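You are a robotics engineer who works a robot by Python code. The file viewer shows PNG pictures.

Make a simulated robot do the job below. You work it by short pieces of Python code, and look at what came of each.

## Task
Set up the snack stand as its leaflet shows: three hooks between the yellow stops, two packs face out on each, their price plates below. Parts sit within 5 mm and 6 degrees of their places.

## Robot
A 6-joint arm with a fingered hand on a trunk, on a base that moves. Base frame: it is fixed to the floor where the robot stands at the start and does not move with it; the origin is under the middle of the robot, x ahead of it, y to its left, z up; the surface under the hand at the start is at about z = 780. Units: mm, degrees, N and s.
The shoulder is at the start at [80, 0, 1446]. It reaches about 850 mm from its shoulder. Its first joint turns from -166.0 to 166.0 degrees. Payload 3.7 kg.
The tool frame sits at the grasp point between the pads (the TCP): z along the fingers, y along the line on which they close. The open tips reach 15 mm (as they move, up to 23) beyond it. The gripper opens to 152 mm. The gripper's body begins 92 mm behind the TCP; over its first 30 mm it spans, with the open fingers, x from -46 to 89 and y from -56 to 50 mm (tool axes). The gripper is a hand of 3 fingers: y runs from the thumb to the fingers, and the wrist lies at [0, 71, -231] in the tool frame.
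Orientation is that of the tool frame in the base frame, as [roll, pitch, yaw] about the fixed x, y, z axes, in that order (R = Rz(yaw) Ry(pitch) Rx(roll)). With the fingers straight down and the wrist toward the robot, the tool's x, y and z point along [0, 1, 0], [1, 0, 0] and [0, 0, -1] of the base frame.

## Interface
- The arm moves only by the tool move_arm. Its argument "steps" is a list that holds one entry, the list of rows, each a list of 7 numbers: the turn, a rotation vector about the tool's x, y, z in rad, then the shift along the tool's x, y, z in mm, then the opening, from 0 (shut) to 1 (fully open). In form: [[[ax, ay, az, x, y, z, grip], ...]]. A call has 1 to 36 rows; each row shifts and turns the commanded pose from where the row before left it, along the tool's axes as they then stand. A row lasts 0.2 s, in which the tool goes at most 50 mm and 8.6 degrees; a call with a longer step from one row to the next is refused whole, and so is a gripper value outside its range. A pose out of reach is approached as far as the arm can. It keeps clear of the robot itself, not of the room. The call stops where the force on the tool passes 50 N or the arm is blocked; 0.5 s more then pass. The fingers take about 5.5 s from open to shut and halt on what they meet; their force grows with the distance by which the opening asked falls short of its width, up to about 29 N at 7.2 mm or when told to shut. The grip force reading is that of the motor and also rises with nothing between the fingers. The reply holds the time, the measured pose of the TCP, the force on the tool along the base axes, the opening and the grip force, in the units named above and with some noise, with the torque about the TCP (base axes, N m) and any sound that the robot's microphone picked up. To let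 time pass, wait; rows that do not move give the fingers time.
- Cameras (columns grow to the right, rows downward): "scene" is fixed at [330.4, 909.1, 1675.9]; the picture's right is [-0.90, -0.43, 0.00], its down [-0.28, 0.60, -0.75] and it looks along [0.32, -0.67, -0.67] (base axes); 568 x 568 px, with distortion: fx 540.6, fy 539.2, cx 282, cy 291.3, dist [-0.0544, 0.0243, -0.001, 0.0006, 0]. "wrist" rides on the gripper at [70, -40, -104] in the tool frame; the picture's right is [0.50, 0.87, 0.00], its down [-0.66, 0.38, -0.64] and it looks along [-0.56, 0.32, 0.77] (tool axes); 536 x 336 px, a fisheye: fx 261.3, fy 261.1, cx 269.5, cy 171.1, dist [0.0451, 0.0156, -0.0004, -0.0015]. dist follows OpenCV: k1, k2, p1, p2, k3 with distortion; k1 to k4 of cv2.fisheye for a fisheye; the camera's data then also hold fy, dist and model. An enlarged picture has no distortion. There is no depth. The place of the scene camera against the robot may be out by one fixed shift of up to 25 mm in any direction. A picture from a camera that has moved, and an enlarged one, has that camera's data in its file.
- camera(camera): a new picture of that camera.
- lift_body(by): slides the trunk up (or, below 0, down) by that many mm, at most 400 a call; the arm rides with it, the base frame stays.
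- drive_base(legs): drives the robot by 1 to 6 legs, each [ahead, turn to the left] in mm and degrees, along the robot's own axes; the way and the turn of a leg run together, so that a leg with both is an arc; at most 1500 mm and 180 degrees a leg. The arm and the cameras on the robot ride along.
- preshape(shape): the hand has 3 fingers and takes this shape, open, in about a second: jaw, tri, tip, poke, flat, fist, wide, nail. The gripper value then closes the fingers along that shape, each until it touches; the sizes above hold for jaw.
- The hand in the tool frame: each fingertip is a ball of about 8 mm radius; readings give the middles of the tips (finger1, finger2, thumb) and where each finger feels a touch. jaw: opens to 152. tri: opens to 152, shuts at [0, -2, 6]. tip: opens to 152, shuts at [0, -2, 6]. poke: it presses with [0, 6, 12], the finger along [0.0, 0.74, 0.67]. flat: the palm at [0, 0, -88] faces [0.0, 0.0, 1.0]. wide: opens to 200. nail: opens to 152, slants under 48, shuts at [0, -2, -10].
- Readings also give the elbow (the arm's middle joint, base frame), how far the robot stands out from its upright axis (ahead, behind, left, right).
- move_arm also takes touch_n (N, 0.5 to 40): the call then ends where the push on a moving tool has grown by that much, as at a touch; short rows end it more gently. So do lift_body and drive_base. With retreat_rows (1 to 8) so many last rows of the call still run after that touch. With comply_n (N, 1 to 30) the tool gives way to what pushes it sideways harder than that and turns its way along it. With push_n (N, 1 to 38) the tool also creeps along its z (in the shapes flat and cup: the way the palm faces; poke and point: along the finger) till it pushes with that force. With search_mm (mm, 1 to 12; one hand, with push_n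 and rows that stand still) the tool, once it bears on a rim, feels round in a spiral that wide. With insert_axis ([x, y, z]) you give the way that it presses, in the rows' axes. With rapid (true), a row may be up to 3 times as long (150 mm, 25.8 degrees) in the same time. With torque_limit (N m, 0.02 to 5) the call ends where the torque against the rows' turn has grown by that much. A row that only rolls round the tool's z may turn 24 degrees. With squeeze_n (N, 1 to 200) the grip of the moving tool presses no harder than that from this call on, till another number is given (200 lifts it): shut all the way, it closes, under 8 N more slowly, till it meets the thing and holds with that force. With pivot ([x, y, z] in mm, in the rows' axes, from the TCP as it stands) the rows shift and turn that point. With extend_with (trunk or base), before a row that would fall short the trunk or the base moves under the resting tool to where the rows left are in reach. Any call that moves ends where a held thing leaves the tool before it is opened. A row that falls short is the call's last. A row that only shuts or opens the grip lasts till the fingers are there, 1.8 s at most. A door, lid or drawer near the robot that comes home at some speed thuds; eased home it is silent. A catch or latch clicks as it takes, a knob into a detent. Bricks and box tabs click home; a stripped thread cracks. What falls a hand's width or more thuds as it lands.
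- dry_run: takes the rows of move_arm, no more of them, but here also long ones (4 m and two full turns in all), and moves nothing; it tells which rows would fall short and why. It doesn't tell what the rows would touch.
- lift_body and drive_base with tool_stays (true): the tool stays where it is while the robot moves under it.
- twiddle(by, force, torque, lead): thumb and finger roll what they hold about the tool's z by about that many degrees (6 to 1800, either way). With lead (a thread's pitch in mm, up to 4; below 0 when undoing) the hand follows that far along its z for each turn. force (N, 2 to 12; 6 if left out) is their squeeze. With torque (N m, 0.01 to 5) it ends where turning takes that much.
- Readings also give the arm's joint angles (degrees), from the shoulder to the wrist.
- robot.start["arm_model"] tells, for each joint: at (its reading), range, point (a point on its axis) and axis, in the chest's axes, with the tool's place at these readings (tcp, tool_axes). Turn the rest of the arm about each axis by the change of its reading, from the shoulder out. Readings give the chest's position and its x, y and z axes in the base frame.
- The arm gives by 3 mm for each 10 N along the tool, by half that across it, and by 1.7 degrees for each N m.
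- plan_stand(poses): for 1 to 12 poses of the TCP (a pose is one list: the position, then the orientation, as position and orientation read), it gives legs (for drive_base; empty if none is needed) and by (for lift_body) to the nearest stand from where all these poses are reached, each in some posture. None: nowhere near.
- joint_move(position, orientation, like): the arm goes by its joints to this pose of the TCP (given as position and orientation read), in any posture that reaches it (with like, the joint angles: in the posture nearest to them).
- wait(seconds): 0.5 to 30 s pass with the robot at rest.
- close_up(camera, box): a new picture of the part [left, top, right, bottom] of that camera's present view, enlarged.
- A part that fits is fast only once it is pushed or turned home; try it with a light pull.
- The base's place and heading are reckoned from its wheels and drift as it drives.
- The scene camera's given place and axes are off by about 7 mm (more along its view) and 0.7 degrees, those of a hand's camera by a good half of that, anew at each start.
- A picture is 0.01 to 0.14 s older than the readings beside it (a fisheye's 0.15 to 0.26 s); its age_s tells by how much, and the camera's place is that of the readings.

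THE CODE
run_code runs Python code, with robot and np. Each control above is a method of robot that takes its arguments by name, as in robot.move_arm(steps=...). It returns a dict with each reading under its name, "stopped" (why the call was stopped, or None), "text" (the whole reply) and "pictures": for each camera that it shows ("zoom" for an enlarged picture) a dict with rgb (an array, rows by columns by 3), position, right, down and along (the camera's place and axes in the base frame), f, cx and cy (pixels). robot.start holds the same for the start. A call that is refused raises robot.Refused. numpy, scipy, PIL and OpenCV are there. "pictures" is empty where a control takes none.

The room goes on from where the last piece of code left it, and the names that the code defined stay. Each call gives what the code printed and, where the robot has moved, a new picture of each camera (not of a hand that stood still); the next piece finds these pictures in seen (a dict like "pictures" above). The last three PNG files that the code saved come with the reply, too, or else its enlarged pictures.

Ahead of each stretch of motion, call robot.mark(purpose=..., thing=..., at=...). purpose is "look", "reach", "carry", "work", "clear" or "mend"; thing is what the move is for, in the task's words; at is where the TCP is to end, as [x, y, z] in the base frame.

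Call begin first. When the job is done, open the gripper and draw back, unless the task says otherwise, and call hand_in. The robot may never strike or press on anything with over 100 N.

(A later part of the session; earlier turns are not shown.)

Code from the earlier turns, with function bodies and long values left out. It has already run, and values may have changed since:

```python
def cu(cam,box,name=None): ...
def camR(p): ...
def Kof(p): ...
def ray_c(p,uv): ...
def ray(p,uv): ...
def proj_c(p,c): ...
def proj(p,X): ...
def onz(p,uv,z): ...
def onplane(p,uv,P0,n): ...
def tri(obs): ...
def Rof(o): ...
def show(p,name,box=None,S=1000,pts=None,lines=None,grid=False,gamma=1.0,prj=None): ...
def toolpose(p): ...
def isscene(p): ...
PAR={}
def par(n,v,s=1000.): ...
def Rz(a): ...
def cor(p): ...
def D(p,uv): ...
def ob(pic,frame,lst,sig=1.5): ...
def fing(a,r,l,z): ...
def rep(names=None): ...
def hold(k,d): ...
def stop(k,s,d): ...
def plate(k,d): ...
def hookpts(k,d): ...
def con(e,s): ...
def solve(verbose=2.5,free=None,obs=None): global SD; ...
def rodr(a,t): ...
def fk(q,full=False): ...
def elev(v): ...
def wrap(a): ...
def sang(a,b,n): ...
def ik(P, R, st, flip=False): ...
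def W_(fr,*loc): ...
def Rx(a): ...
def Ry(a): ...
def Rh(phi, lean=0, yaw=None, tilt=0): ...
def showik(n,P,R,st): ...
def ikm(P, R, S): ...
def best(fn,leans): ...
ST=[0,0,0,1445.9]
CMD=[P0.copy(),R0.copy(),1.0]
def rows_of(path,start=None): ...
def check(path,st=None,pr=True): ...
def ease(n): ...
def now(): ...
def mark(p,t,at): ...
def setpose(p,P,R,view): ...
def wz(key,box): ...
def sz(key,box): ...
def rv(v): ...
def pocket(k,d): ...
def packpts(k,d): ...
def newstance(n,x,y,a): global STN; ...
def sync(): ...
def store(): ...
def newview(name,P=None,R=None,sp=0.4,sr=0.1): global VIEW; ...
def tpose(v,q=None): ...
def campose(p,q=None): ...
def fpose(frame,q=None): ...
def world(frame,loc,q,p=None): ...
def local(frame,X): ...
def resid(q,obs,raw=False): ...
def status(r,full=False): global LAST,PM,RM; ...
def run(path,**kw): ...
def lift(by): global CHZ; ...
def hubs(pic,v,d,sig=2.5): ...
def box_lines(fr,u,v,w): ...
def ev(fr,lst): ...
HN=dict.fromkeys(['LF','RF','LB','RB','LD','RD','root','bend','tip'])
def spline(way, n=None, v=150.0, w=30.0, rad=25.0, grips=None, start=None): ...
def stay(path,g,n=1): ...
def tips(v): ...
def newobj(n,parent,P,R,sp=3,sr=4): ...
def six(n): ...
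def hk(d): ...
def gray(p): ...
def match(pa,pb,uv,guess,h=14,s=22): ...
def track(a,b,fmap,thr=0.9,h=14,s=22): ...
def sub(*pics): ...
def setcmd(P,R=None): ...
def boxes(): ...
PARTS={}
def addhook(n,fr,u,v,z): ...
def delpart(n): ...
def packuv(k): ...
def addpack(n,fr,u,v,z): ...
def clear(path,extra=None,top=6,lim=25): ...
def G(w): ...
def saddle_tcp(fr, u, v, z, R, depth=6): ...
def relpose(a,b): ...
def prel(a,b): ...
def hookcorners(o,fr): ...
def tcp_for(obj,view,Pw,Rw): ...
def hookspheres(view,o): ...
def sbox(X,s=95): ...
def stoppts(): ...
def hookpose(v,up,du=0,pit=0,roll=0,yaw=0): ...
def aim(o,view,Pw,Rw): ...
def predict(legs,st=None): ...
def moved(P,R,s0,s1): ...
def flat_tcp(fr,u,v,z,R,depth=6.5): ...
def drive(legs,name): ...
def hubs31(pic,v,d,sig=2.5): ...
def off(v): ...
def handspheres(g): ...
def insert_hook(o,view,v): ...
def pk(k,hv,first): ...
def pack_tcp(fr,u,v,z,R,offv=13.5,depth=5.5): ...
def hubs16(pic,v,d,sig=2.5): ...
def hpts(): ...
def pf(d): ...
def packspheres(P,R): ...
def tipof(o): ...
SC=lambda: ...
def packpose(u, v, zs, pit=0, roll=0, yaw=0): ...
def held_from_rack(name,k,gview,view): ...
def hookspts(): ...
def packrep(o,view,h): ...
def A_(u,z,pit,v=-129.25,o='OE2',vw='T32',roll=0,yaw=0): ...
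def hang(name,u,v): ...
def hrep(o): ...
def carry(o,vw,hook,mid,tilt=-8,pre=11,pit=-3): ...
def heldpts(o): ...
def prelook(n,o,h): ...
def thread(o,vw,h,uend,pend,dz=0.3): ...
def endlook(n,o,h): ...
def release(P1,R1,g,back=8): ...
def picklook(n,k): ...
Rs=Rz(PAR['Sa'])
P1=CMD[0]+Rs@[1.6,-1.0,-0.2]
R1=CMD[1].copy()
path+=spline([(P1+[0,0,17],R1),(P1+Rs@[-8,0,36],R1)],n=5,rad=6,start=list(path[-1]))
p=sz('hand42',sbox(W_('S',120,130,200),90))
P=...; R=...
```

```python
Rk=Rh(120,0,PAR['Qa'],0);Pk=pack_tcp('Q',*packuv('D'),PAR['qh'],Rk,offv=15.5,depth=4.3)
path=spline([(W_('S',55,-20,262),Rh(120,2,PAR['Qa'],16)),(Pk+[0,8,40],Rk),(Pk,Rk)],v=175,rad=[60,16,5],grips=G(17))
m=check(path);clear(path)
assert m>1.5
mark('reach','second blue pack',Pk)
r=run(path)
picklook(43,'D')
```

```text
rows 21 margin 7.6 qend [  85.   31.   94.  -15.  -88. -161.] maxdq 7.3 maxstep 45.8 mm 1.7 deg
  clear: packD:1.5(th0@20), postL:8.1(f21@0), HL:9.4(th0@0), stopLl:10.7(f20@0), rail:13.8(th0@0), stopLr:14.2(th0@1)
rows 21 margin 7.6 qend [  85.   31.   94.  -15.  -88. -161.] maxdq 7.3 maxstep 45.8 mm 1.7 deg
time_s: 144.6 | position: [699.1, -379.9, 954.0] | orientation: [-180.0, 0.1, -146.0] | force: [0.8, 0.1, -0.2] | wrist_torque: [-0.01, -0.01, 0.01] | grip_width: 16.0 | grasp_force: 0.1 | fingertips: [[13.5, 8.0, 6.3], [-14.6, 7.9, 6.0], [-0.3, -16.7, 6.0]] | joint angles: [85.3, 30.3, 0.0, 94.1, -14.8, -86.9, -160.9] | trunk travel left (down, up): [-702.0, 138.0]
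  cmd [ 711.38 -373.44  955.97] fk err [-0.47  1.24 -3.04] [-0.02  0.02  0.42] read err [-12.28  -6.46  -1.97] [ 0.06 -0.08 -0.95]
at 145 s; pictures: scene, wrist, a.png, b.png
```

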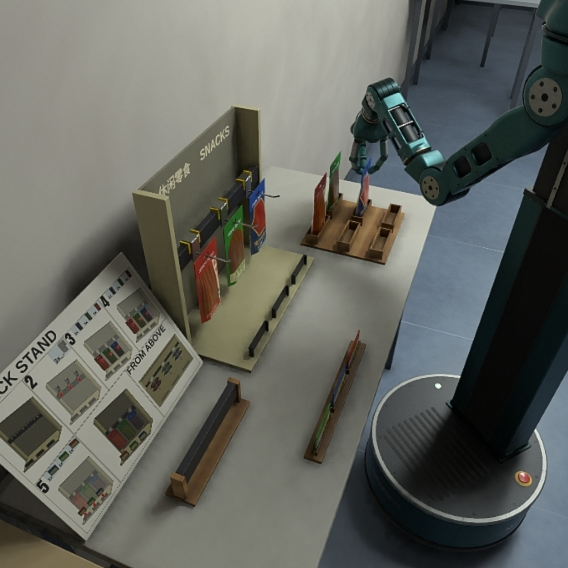

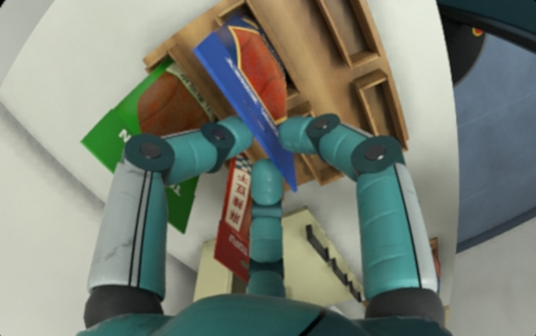

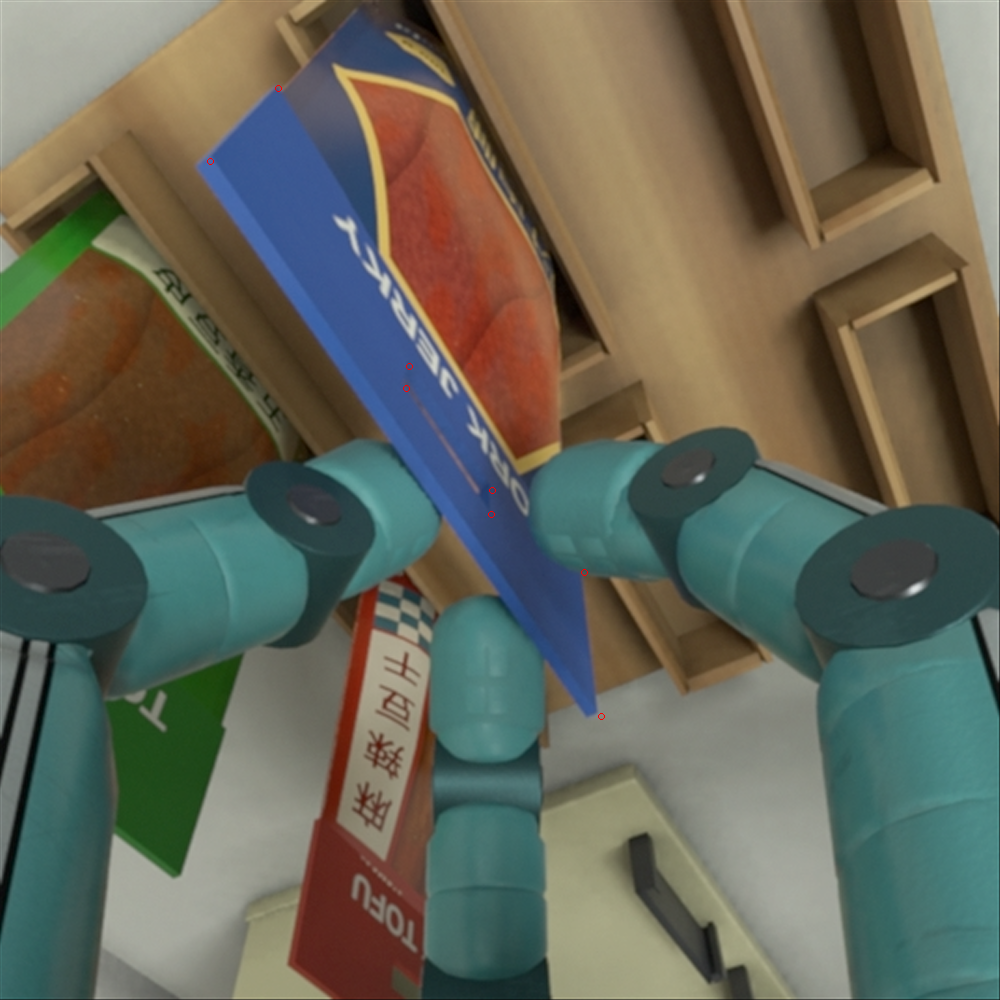

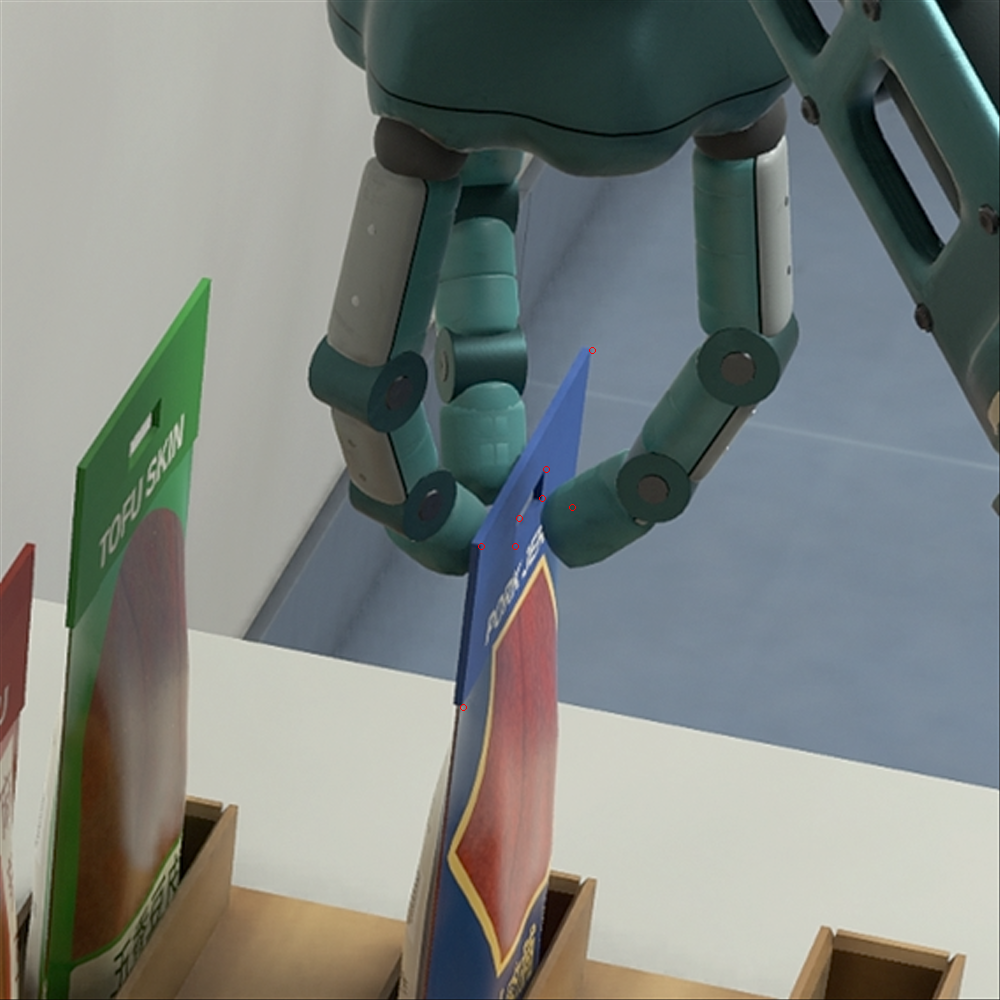

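```python
ob('w43a','Q',packpts('D',dict(TR=(208,159),BR=(279,89),TL=(598,715))))
solve(free=six('T43'),obs=sub('w43a'));print(off('T43'))
r=run(stay([],0,1),squeeze_n=14)
assert 0.5<r['grip_width']<4 and r['grasp_force']>10
delpart('packD')
held_from_rack('OD0','D','T43','T43')
EX=packspheres(*relpose('T43','OD0'))
way=carry('OD0','T43','OR2',[(-60,-225,224)],-5,pit=-1,pre=13)
path=spline(way,v=150,rad=[10,60,5]);m=check(path);clear(path,EX,lim=40)
```

```text
rms 1.145512984348521
[-0.33  0.12  0.52]
rows 1 margin 11.3 qend [  85.   31.   94.  -15.  -88. -161.] maxdq 0 maxstep 0.0 mm 0.0 deg
time_s: 146.1 | position: [699.2, -379.8, 953.7] | orientation: [-180.0, 0.1, -146.0] | force: [0.8, 0.3, -0.3] | mean force: [-0.17, -0.02, 0.07] | wrist_torque: [0.04, 0.04, -0.02] | grip_width: 0.6 | grasp_force: 13.9 | fingertips: [[7.7, 4.7, 7.0], [-6.5, 3.2, 5.7], [0.2, -6.9, 5.6]] | touch: [[3.9, 1.3, 6.6], [-1.6, 3.3, 4.8], [1.2, -3.3, 4.9]] | joint angles: [85.3, 30.3, 0.0, 94.1, -14.9, -86.8, -160.8] | trunk travel left (down, up): [-702.0, 138.0]
  cmd [ 711.38 -373.44  955.97] fk err [-0.24  0.78 -2.88] [-0.12 -0.07  0.31] read err [-12.18  -6.36  -2.27] [ 0.06 -0.08 -0.95]
rows 16 margin 4.4 qend [  41.   42.   90.  -39. -108. -132.] maxdq 6.4 maxstep 38.5 mm 0.9 deg
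  clear: HRtip:5.1(th0@15), table:8.3(held@0), HRpeg:18.1(th0@15), holderR:25.7(held@11), packAbelly:38.4(held@10)
at 146 s; pictures: scene, wrist
```

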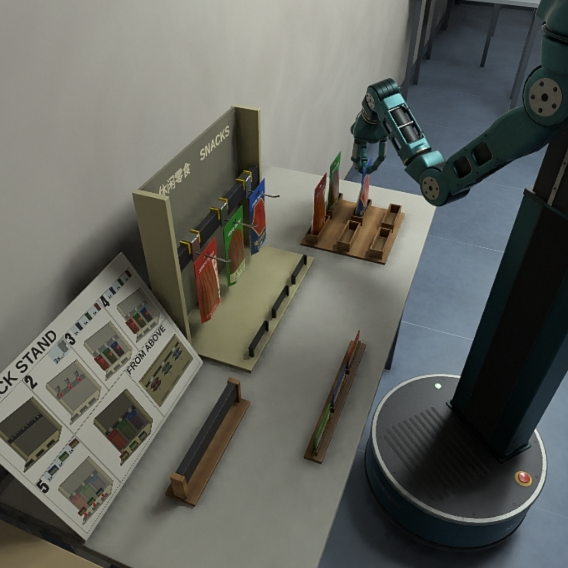

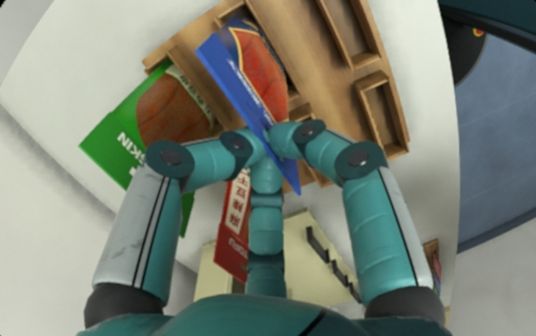

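```python
mark('carry','second blue pack',W_('S',106,-116,240))
r=run(path)
newview('T44',sp=1.5,sr=0.2)
newobj('OD1','T44',*relpose('T43','OD0'),sp=2,sr=4)
prelook(44,'OD1','OR2')
p=wz('w44c',[200,100,280,160]);show(cor(p),'c.png',gamma=0.8)
```

```text
rows 16 margin 4.4 qend [  41.   42.   90.  -39. -108. -132.] maxdq 6.4 maxstep 38.5 mm 0.9 deg
time_s: 149.6 | position: [795.0, -48.5, 1024.6] | orientation: [-179.3, 0.8, -146.1] | force: [0.2, 0.5, -0.9] | wrist_torque: [0.01, 0.0, 0.02] | grip_width: 0.5 | grasp_force: 13.5 | fingertips: [[7.7, 4.7, 7.0], [-6.4, 3.2, 5.4], [0.2, -6.9, 5.6]] | touch: [[3.6, 2.0, 6.8], [-1.4, 3.4, 6.3], [0.9, -2.3, 5.0]] | joint angles: [40.9, 41.2, 0.0, 90.1, -39.2, -108.0, -132.1] | trunk travel left (down, up): [-702.0, 138.0]
  cmd [ 800.81  -39.64 1026.43] fk err [-1.49  1.22 -1.81] [-0.17 -0.06  0.08] read err [-5.81 -8.86 -1.83] [-0.14 -0.04 -1.13]
at 150 s; pictures: scene, wrist, a.png, b.png, c.png
```

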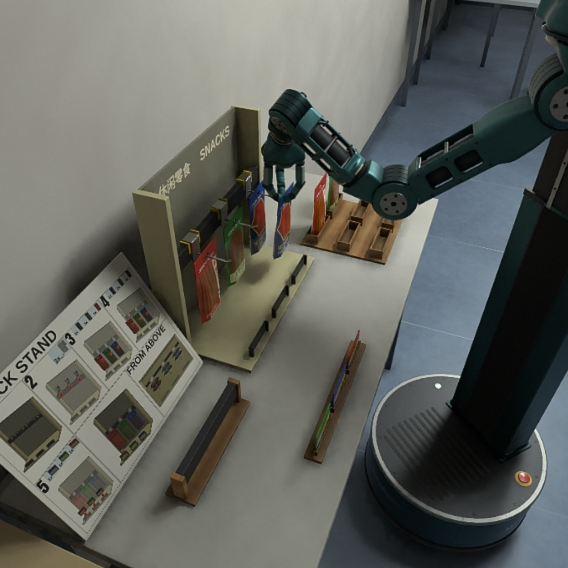

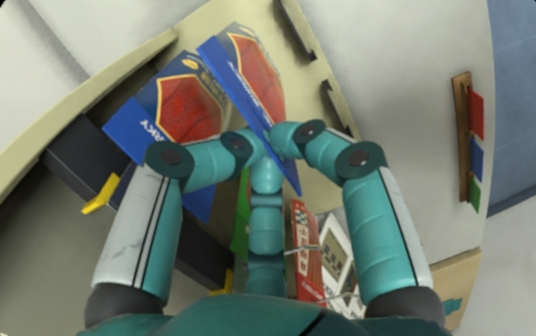

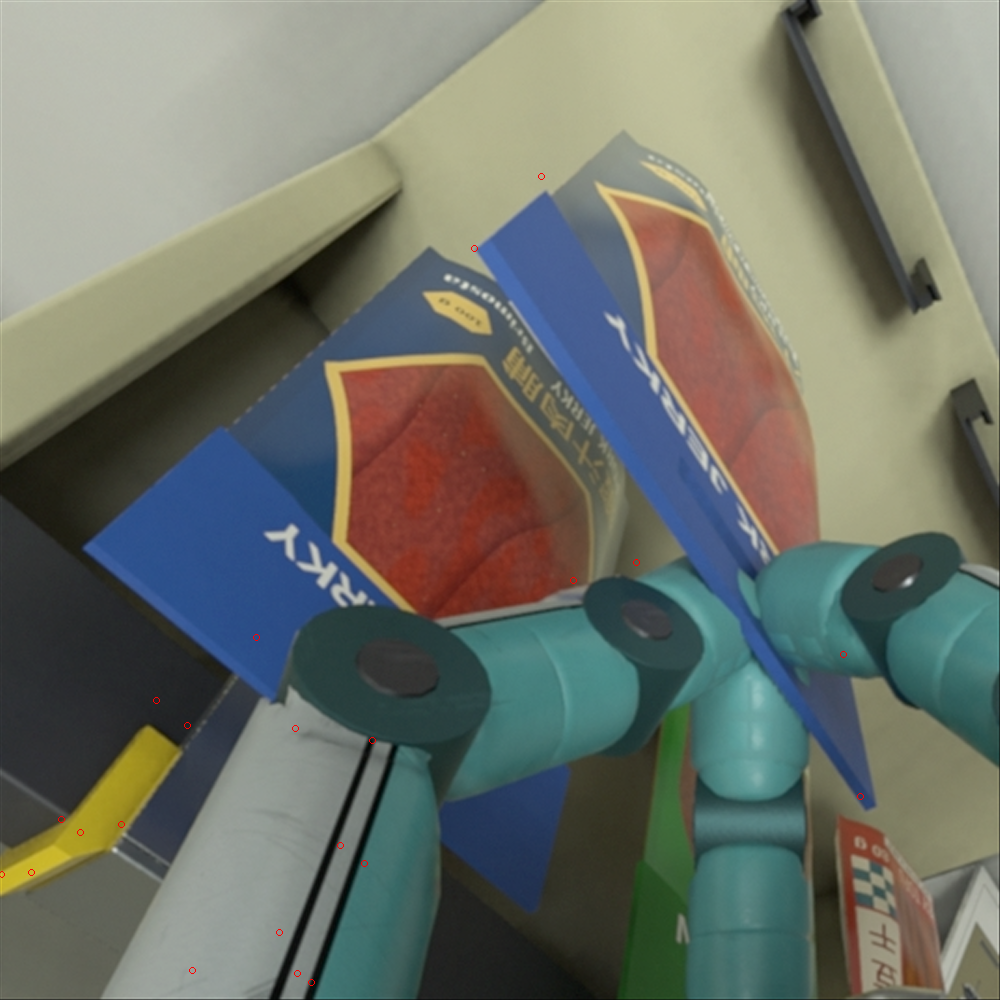

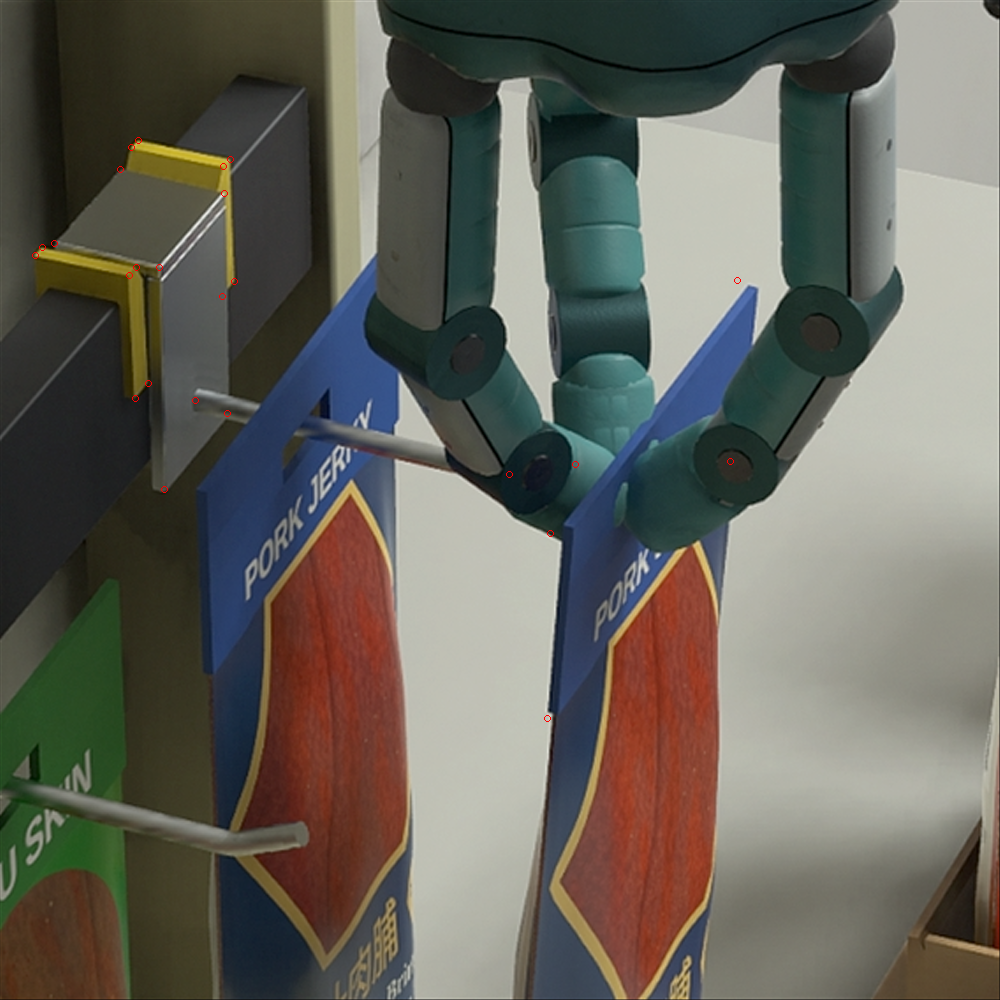

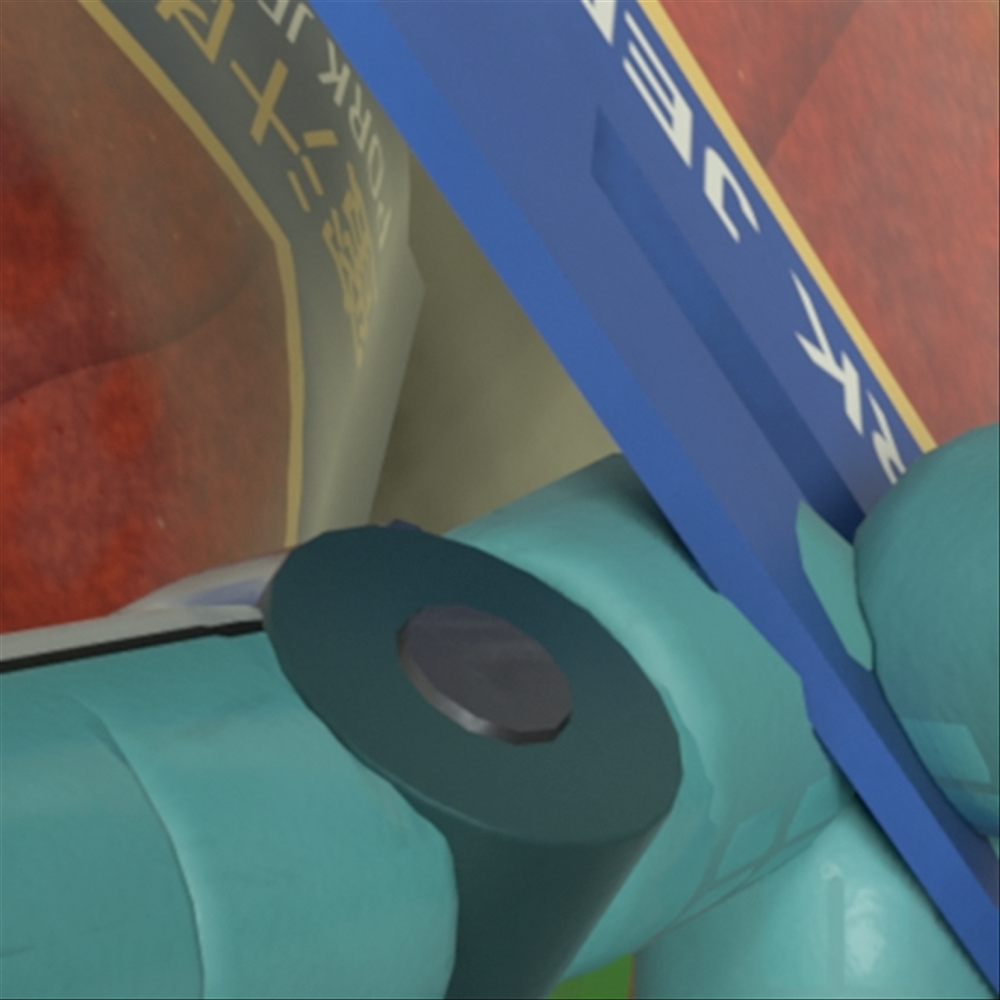

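```python
ob('w44a','OR2',hk(dict(RF=(113,848))))
ob('w44a','OE',pf(dict(bTR=(82,549),BR=(223,427))))
ob('w44a','S',stop('R',-1,dict(BO=(147,723),BI=(182,748)))+[('(hu0,-hp+hw,tb+hh)',(943,298)),('(hu1,-hp+hw,tb+hh)',(915,315)),('(hu0,0-hw,tb)',(974,378)),('(hu1,0-hw,tb)',(950,393))])
ob('w44a','OD1',pf(dict(TR=(490,238),bTR=(476,248),BR=(547,191),TL=(877,805),bTL=(867,811))))
ob('w44c','OR2',hk(dict(tip=(408,553))),sig=7)
ob('hand44','OD1',pf(dict(TR=(758,288),bTR=(749,285),TL=(572,528),bTL=(562,525),BL=(559,715),bBL=(549,712))))
solve(free=six('T44')+six('OD1'),obs=sub('w44a','hand44','w44c'))
packrep('OD1','T44','OR2');print(off('T44'));print(local('S',ev('OR2',hk(HN)))[-3:])
print({k:v for k,v in PARTS.items() if k.startswith('HR')})
def sethook(n,o):
    old=PARTS['H'+n+'peg'];dv=tipof(o)[1]-np.mean(old[2])
    for s in('','peg','tip'):
        f,u,v,w=PARTS['H'+n+s];PARTS['H'+n+s]=(f,u,(v[0]+dv,v[1]+dv),w)
sethook('R','OR2');sethook('M','OM2');sethook('L','OL3')
addpack('hungE','S',127.3,-131,239.4);addpack('hungC','S',127.9,-1.5,239.4)
EX=packspheres(*relpose('T44','OD1'))
way=thread('OD1','T44','OR2',105,-3,dz=0.2)
for i,(dv,dz) in enumerate(((1,0),(1,0),(1,0),(0.5,-0.8))): way[i]=(way[i][0]+Rs@[0,dv,dz],way[i][1])
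path=spline(way,n=12,v=30,w=15,rad=[4,2,3,5]);check(path);clear([(P+off('T44'),R,g) for P,R,g in path],EX)
```

```text
rms 3.917723239113469
   w44a (qt/2,-qw,-0) [ 82. 549.] [ 2.58 -5.86]
   w44a (-qt/2,-qw,-qhh) [223. 427.] [-0.12 -4.26]
   w44c (kf-pgl2,0,pgz2-kz) [408. 553.] [22.68 -3.99]
OD1 in S [  54.34 -132.96  245.57] rpy [ 1.75 -3.75 -0.  ]
slot [  55.35 -132.49  230.17] tip [  71.6  -131.52  229.39]
[[-5.34 15.46 -8.37]
 [ 7.7  21.22 -7.75]
 [ 7.01  9.18 -7.43]]
[-1.56 -1.69 -2.27]
[[ 149.63 -131.59  225.55]
 [  84.93 -131.53  224.19]
 [  71.6  -131.52  229.39]]
{'HR': ('S', (149.6218849871305, 170.8218849871305), (-145.11234603500458, -115.31234603500457), (215.16466579828312, 262.1646657982831)), 'HRpeg': ('S', (85.2218849871305, 150.2218849871305), (-132.31234603500457, -128.11234603500458), (223.16466579828312, 227.3646657982831)), 'HRtip': ('S', (71.2218849871305, 85.2218849871305), (-132.31234603500457, -128.11234603500458), (224.16466579828312, 232.16466579828312))}
rows 12 margin 6.9 qend [  41.   50.   71.  -39. -100. -126.] maxdq 3.0 maxstep 6.5 mm 0.9 deg
  clear: hungEbelly:-10.4(held@11), hungE:-2.9(f20@11), HRtip:0.7(th0@6), HRpeg:0.8(th0@11), stopRr:12.7(th1@11), HR:13.9(th1@11)
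at 150 s; pictures: none, as the robot has not moved
```

```python
way=thread('OD1','T44','OR2',105,-4,dz=0.2)
for i,(dv,dz) in enumerate(((1,0),(1,0),(1,0),(0.5,-0.8))): way[i]=(way[i][0]+Rs@[0,dv,dz],way[i][1])
path=spline(way,n=12,v=30,w=15,rad=[4,2,3,5])
r=run(path,touch_n=2.5)
newview('T45',sp=1.5,sr=0.2)
newobj('OD2','T45',*relpose('T44','OD1'),sp=1,sr=3)
endlook(45,'OD2','OR2')
```

```text
rows 12 margin 6.9 qend [  41.   49.   72.  -39. -100. -126.] maxdq 3.0 maxstep 6.5 mm 0.9 deg
time_s: 152.7 | position: [846.3, -43.2, 1017.0] | orientation: [-177.6, 0.4, -146.2] | force: [-0.3, -0.8, -0.3] | wrist_torque: [0.02, 0.02, 0.01] | grip_width: 0.5 | grasp_force: 13.9 | fingertips: [[7.7, 4.7, 7.0], [-6.4, 3.2, 5.4], [0.2, -6.9, 5.6]] | touch: [[3.8, 2.2, 7.1], [-2.1, 2.4, 5.0], [0.9, -2.7, 4.9]] | joint angles: [40.6, 48.0, 0.0, 72.8, -39.3, -99.2, -125.7] | trunk travel left (down, up): [-702.0, 138.0]
  cmd [ 850.08  -33.47 1019.42] fk err [-1.28  2.25 -3.64] [-0.09 -0.29  0.18] read err [-3.78 -9.73 -2.42] [-0.05 -0.28 -1.11]
at 153 s; pictures: scene, wrist, a.png, b.png
```

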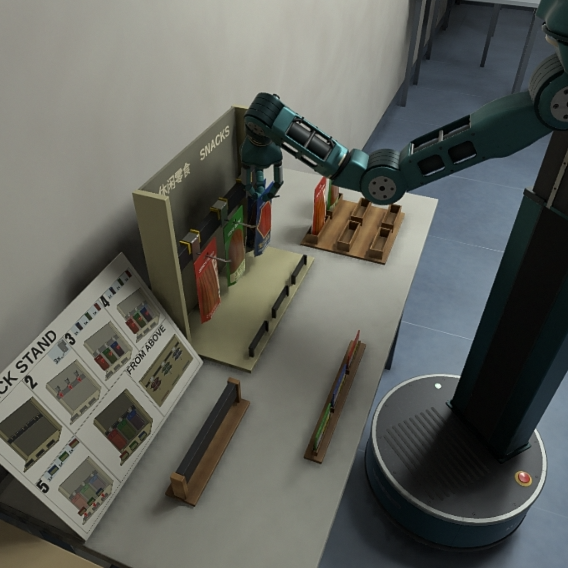

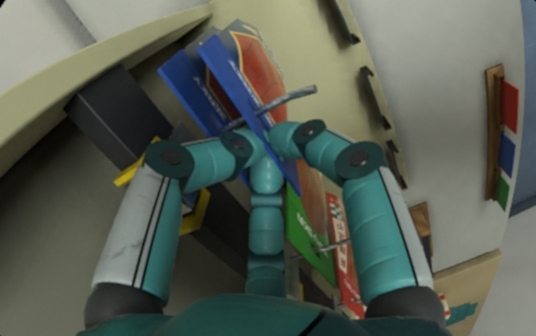

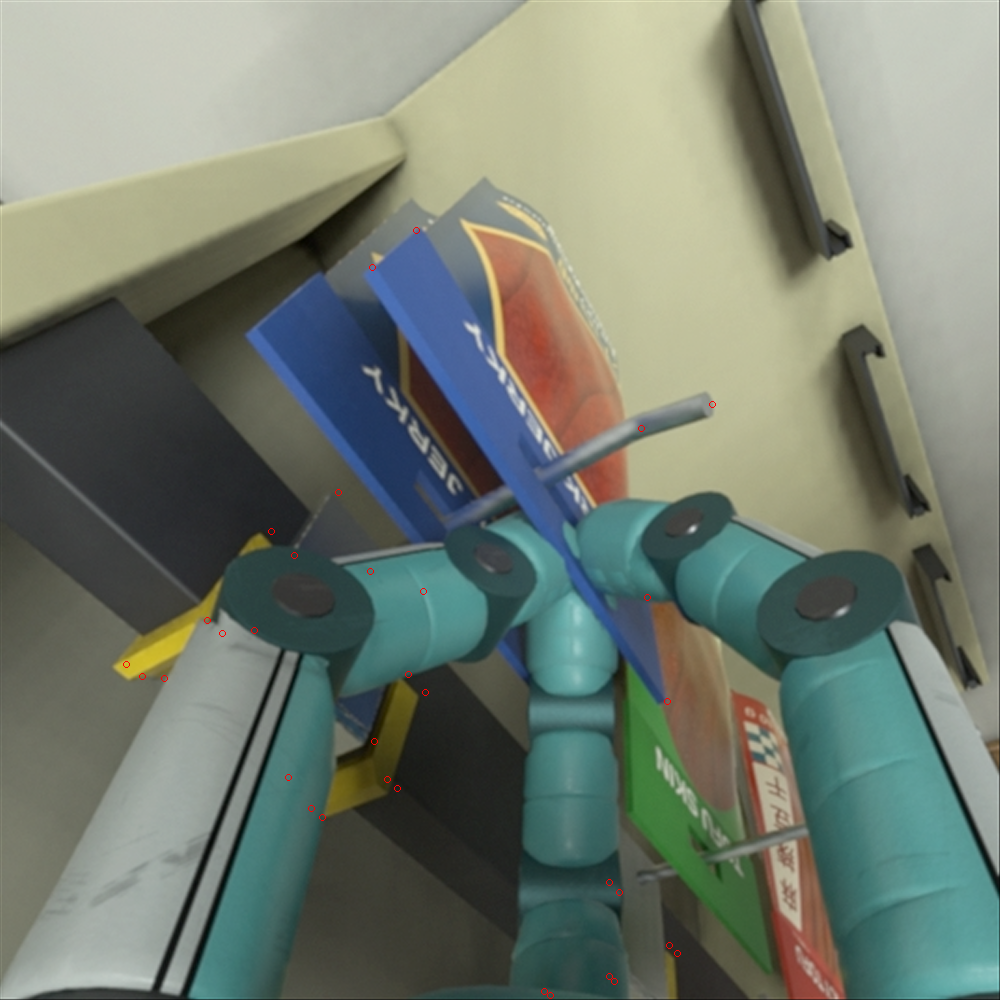

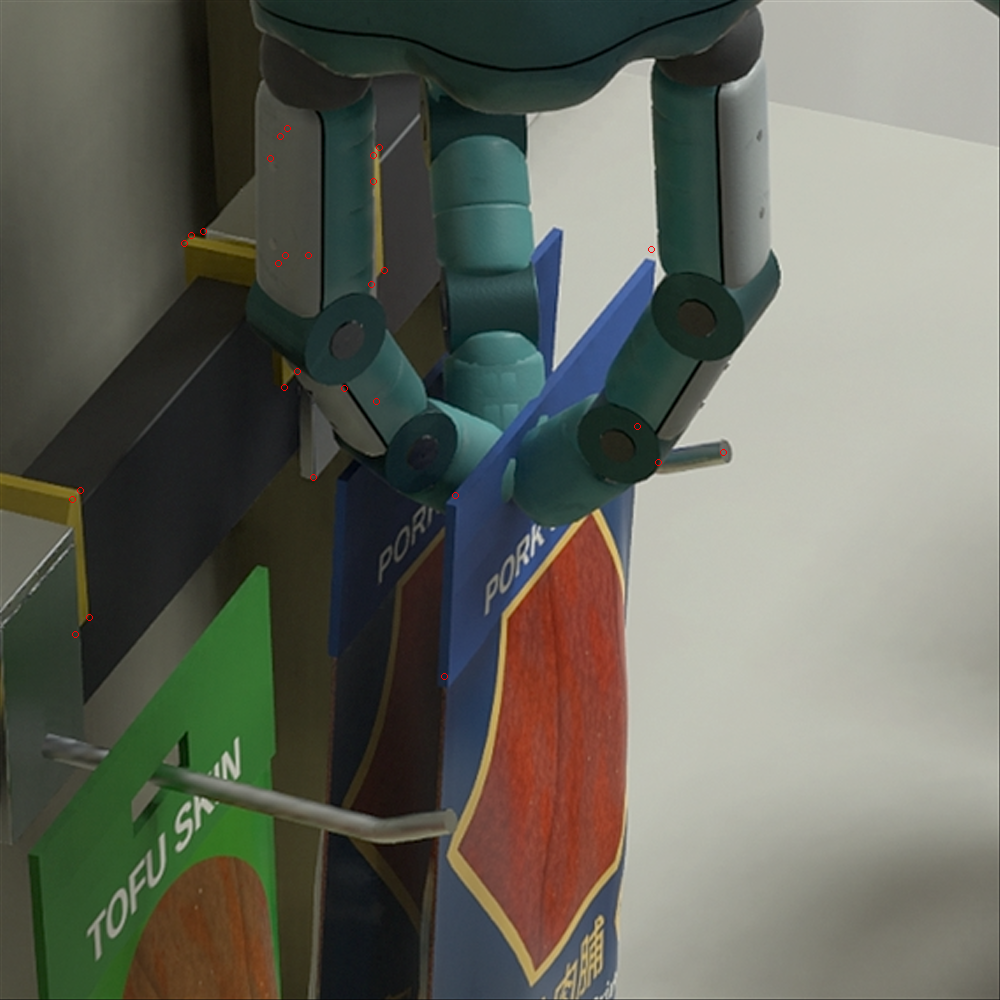

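```python
hang('OE5',128,-131)
ob('w45a','OR2',hk(dict(tip=(708,405),bend=(631,431),RD=(331,494))))
ob('w45a','OM2',hk(dict(root=(638,879))))
ob('w45a','S',stop('R',-1,dict(BO=(261,533),TBO=(112,666)))+[('(hu0,-hp+hw,tb+hh)',(854,245)),('(hu1,-hp+hw,tb+hh)',(829,260)),('(hu0,0-hw,tb)',(862,324)),('(hu1,0-hw,tb)',(841,337))])
ob('w45a','OD2',pf(dict(TR=(374,267),bTR=(363,274),BR=(422,230),TL=(667,700),bTL=(659,704))))
ob('w45a','OE5',pf(dict(TR=(256,327),bTR=(246,333),BR=(321,271))))
ob('hand45','OD2',pf(dict(TR=(656,262),bTR=(646,259),TL=(457,505),bTL=(447,502),BL=(448,687),bBL=(438,684))))
ob('hand45','OE5',pf(dict(TR=(563,231),bTR=(554,228),TL=(346,482),bTL=(336,479),BL=(338,657),bBL=(328,654))))
solve(free=six('T45')+six('OD2')+six('OE5'),obs=sub('w45a','hand45'))
packrep('OD2','T45','OR2');print(off('T45'), 'pivot',local('S',W_('OD2',0,0,-PAR['slt'])));hrep('OE5')
```

```text
rms 0.9528385396191581
   w45a (kf-pgl,0,pgz1-kz) [631. 431.] [ 3.97 -1.16]
OD2 in S [ 104.68 -128.57  239.49] rpy [ 0.79 -3.99 -0.08]
slot [ 105.76 -128.36  224.09] tip [  71.6  -131.52  229.39]
[[-5.35 15.42 -8.28]
 [ 7.66 21.24 -7.53]
 [ 7.01  9.19 -7.12]]
[-1.14  0.9  -1.37] pivot [ 105.51 -128.41  227.61]
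OE5 in S [ 126.59 -131.13  239.08] rpy [-1.07 -5.18 -1.88]
slot [ 127.98 -131.46  223.71]
at 153 s; pictures: none, as the robot has not moved
```

```python
def letgo(d,thing,g=G(13),back=6):
    P1=CMD[0]+Rs@d;R1=CMD[1].copy()
    path=spline([(P1,R1)],n=2)+[(P1,R1,0),(P1,R1,g)]
    path+=spline([(P1+[0,0,17],R1),(P1+Rs@[-back,0,34],R1)],n=5,rad=6,start=[P1,R1,g])
    assert check(path)>0.5
    mark('clear',thing,path[-1][0]);return run(path)
r=letgo([0,-2.6,0.2],'second blue pack')
def afterlook(n,v,h):
    newview(f'T{n}',sp=1.5,sr=0.2)
    p=wz(f'w{n}a',[100,20,400,250]);show(cor(p),'a.png',gamma=0.8)
    p=sz(f'hand{n}',sbox(W_('S',115,v,200),90));show(cor(p),'b.png',gamma=0.8,pts=ev(h,hk(HN)))
afterlook(46,-130,'OR2')
```

```text
rows 9 margin 10.8 qend [  41.   51.   77.  -40. -104. -130.] maxdq 1.5 maxstep 10.3 mm 0.0 deg
rows 9 margin 10.8 qend [  41.   51.   77.  -40. -104. -130.] maxdq 1.5 maxstep 10.3 mm 0.0 deg
time_s: 155.7 | position: [838.6, -45.5, 1051.2] | orientation: [-177.5, 0.5, -146.1] | force: [0.2, -0.6, -0.4] | wrist_torque: [0.01, 0.01, -0.05] | grip_width: 13.9 | grasp_force: 0.1 | fingertips: [[13.2, 8.2, 6.4], [-13.1, 7.5, 6.6], [0.4, -14.8, 5.6]] | joint angles: [40.7, 49.8, 0.0, 77.2, -40.0, -103.8, -129.7] | trunk travel left (down, up): [-702.0, 138.0]
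  cmd [ 844.32  -36.58 1053.62] fk err [-0.95  3.3  -3.38] [-0.02 -0.44  0.2 ] read err [-5.72 -8.92 -2.42] [-0.08 -0.42 -1.01]
at 156 s; pictures: scene, wrist, a.png, b.png
```

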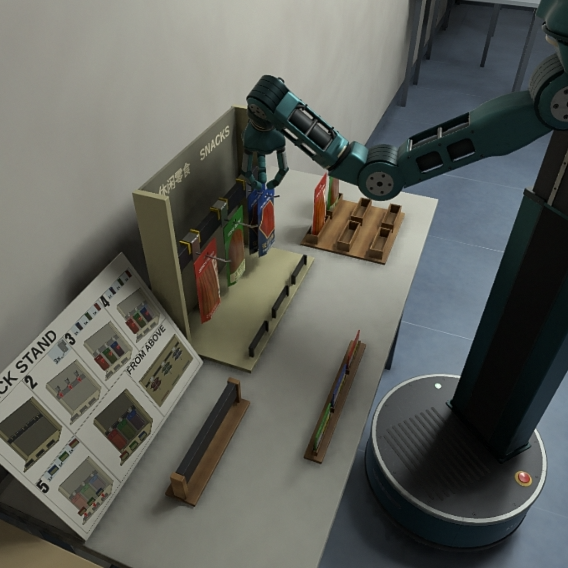

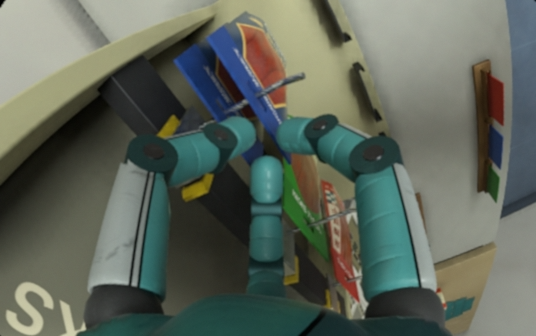

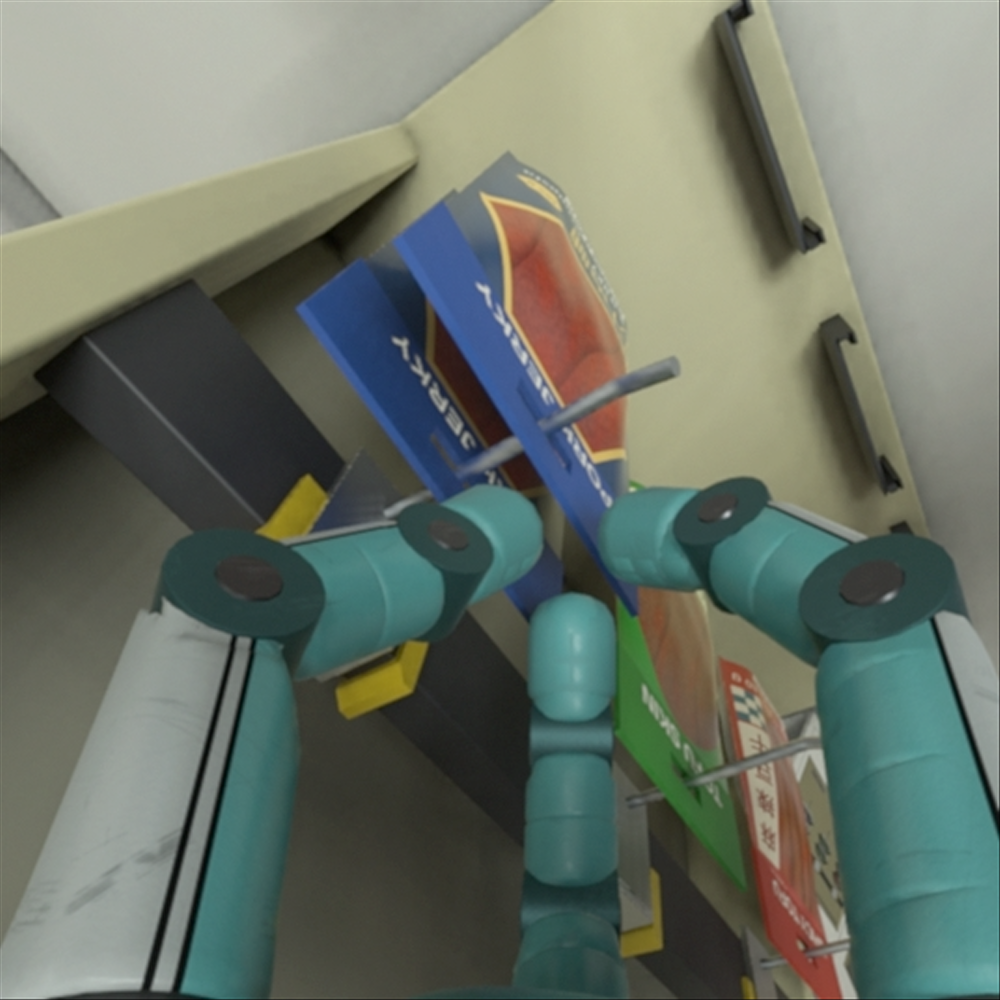

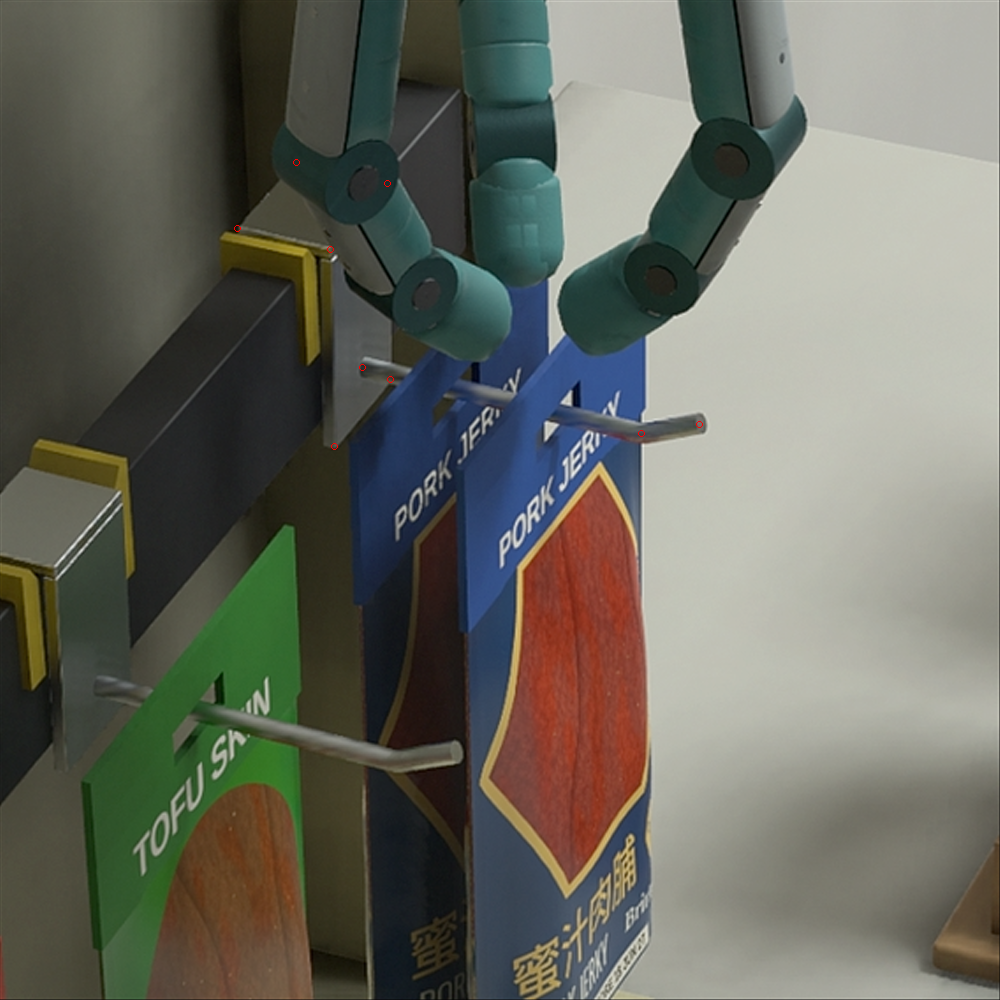

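```python
hang('OE6',128,-131);hang('OD',105,-131)
ob('w46a','OR2',hk(dict(tip=(674,367),bend=(615,388),RD=(362,448),root=(388,513))))
ob('w46a','OM2',hk(dict(root=(629,802))))
ob('w46a','S',stop('R',-1,dict(BO=(307,473),BI=(328,497)))+[('(hu0,-hp+hw,tb+hh)',(827,241)),('(hu1,-hp+hw,tb+hh)',(804,254)),('(hu0,0-hw,tb)',(838,314)),('(hu1,0-hw,tb)',(818,326))])
ob('w46a','OD',pf(dict(TR=(402,236),bTR=(393,241),BR=(444,202),TL=(639,614),bTL=(632,617))))
ob('w46a','OE6',pf(dict(TR=(304,302),bTR=(296,308),BR=(361,257))))
ob('hand46','OD',pf(dict(TL=(466,470),bTL=(456,467),BL=(469,634),bBL=(459,631))))
ob('hand46','OE6',pf(dict(TL=(357,443),bTL=(348,440),BL=(362,606),bBL=(353,603))))
solve(free=six('T46')+six('OD')+six('OE6'),obs=sub('w46a','hand46'))
hrep('OD');hrep('OE6')
addpack('hungD','S',105,-131,239.4)
Rk=Rh(120,0,PAR['Qa'],0);Pk=pack_tcp('Q',*packuv('B'),PAR['qh'],Rk,offv=15.5,depth=4.3)
path=spline([(W_('S',60,-200,265),Rh(120,0,PAR['Qa'],3)),(Pk+[0,8,40],Rk),(Pk,Rk)],v=160,rad=[50,16,5],grips=G(17))
m=check(path);clear(path)
```

```text
rms 0.9413027131379164
OD in S [ 104.68 -131.11  238.65] rpy [ 0.2  -0.34 -0.72]
slot [ 104.78 -131.06  223.21]
OE6 in S [ 128.5  -131.59  239.38] rpy [-0.16 -0.69 -1.68]
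slot [ 128.68 -131.63  223.94]
rows 14 margin 9.6 qend [  79.   43.   70.  -19.  -78. -152.] maxdq 4.7 maxstep 39.4 mm 0.6 deg
  clear: packB:1.5(th0@13), hungD:18.2(f20@2), hungE:23.5(f20@0), postR:24.2(th1@2)
at 156 s; pictures: none, as the robot has not moved
```

```python
mark('reach','second green pack',Pk)
r=run(path)
picklook(47,'B')
```

```text
rows 14 margin 9.6 qend [  79.   43.   70.  -19.  -78. -152.] maxdq 4.7 maxstep 39.4 mm 0.6 deg
time_s: 158.8 | position: [789.5, -373.8, 952.9] | orientation: [179.8, -0.1, -146.2] | force: [0.0, 0.2, 0.1] | wrist_torque: [0.01, -0.02, 0.03] | grip_width: 17.2 | grasp_force: 0.1 | fingertips: [[14.1, 7.8, 6.4], [-15.0, 8.3, 5.7], [0.2, -17.1, 6.0]] | joint angles: [79.2, 43.2, 0.0, 69.1, -19.1, -77.1, -152.0] | trunk travel left (down, up): [-702.0, 138.0]
  cmd [ 800.87 -365.54  955.97] fk err [ 0.38  1.96 -3.07] [0.04 0.17 0.17] read err [-11.37  -8.26  -3.07] [ 0.11  0.2  -1.15]
at 159 s; pictures: scene, wrist, a.png, b.png
```

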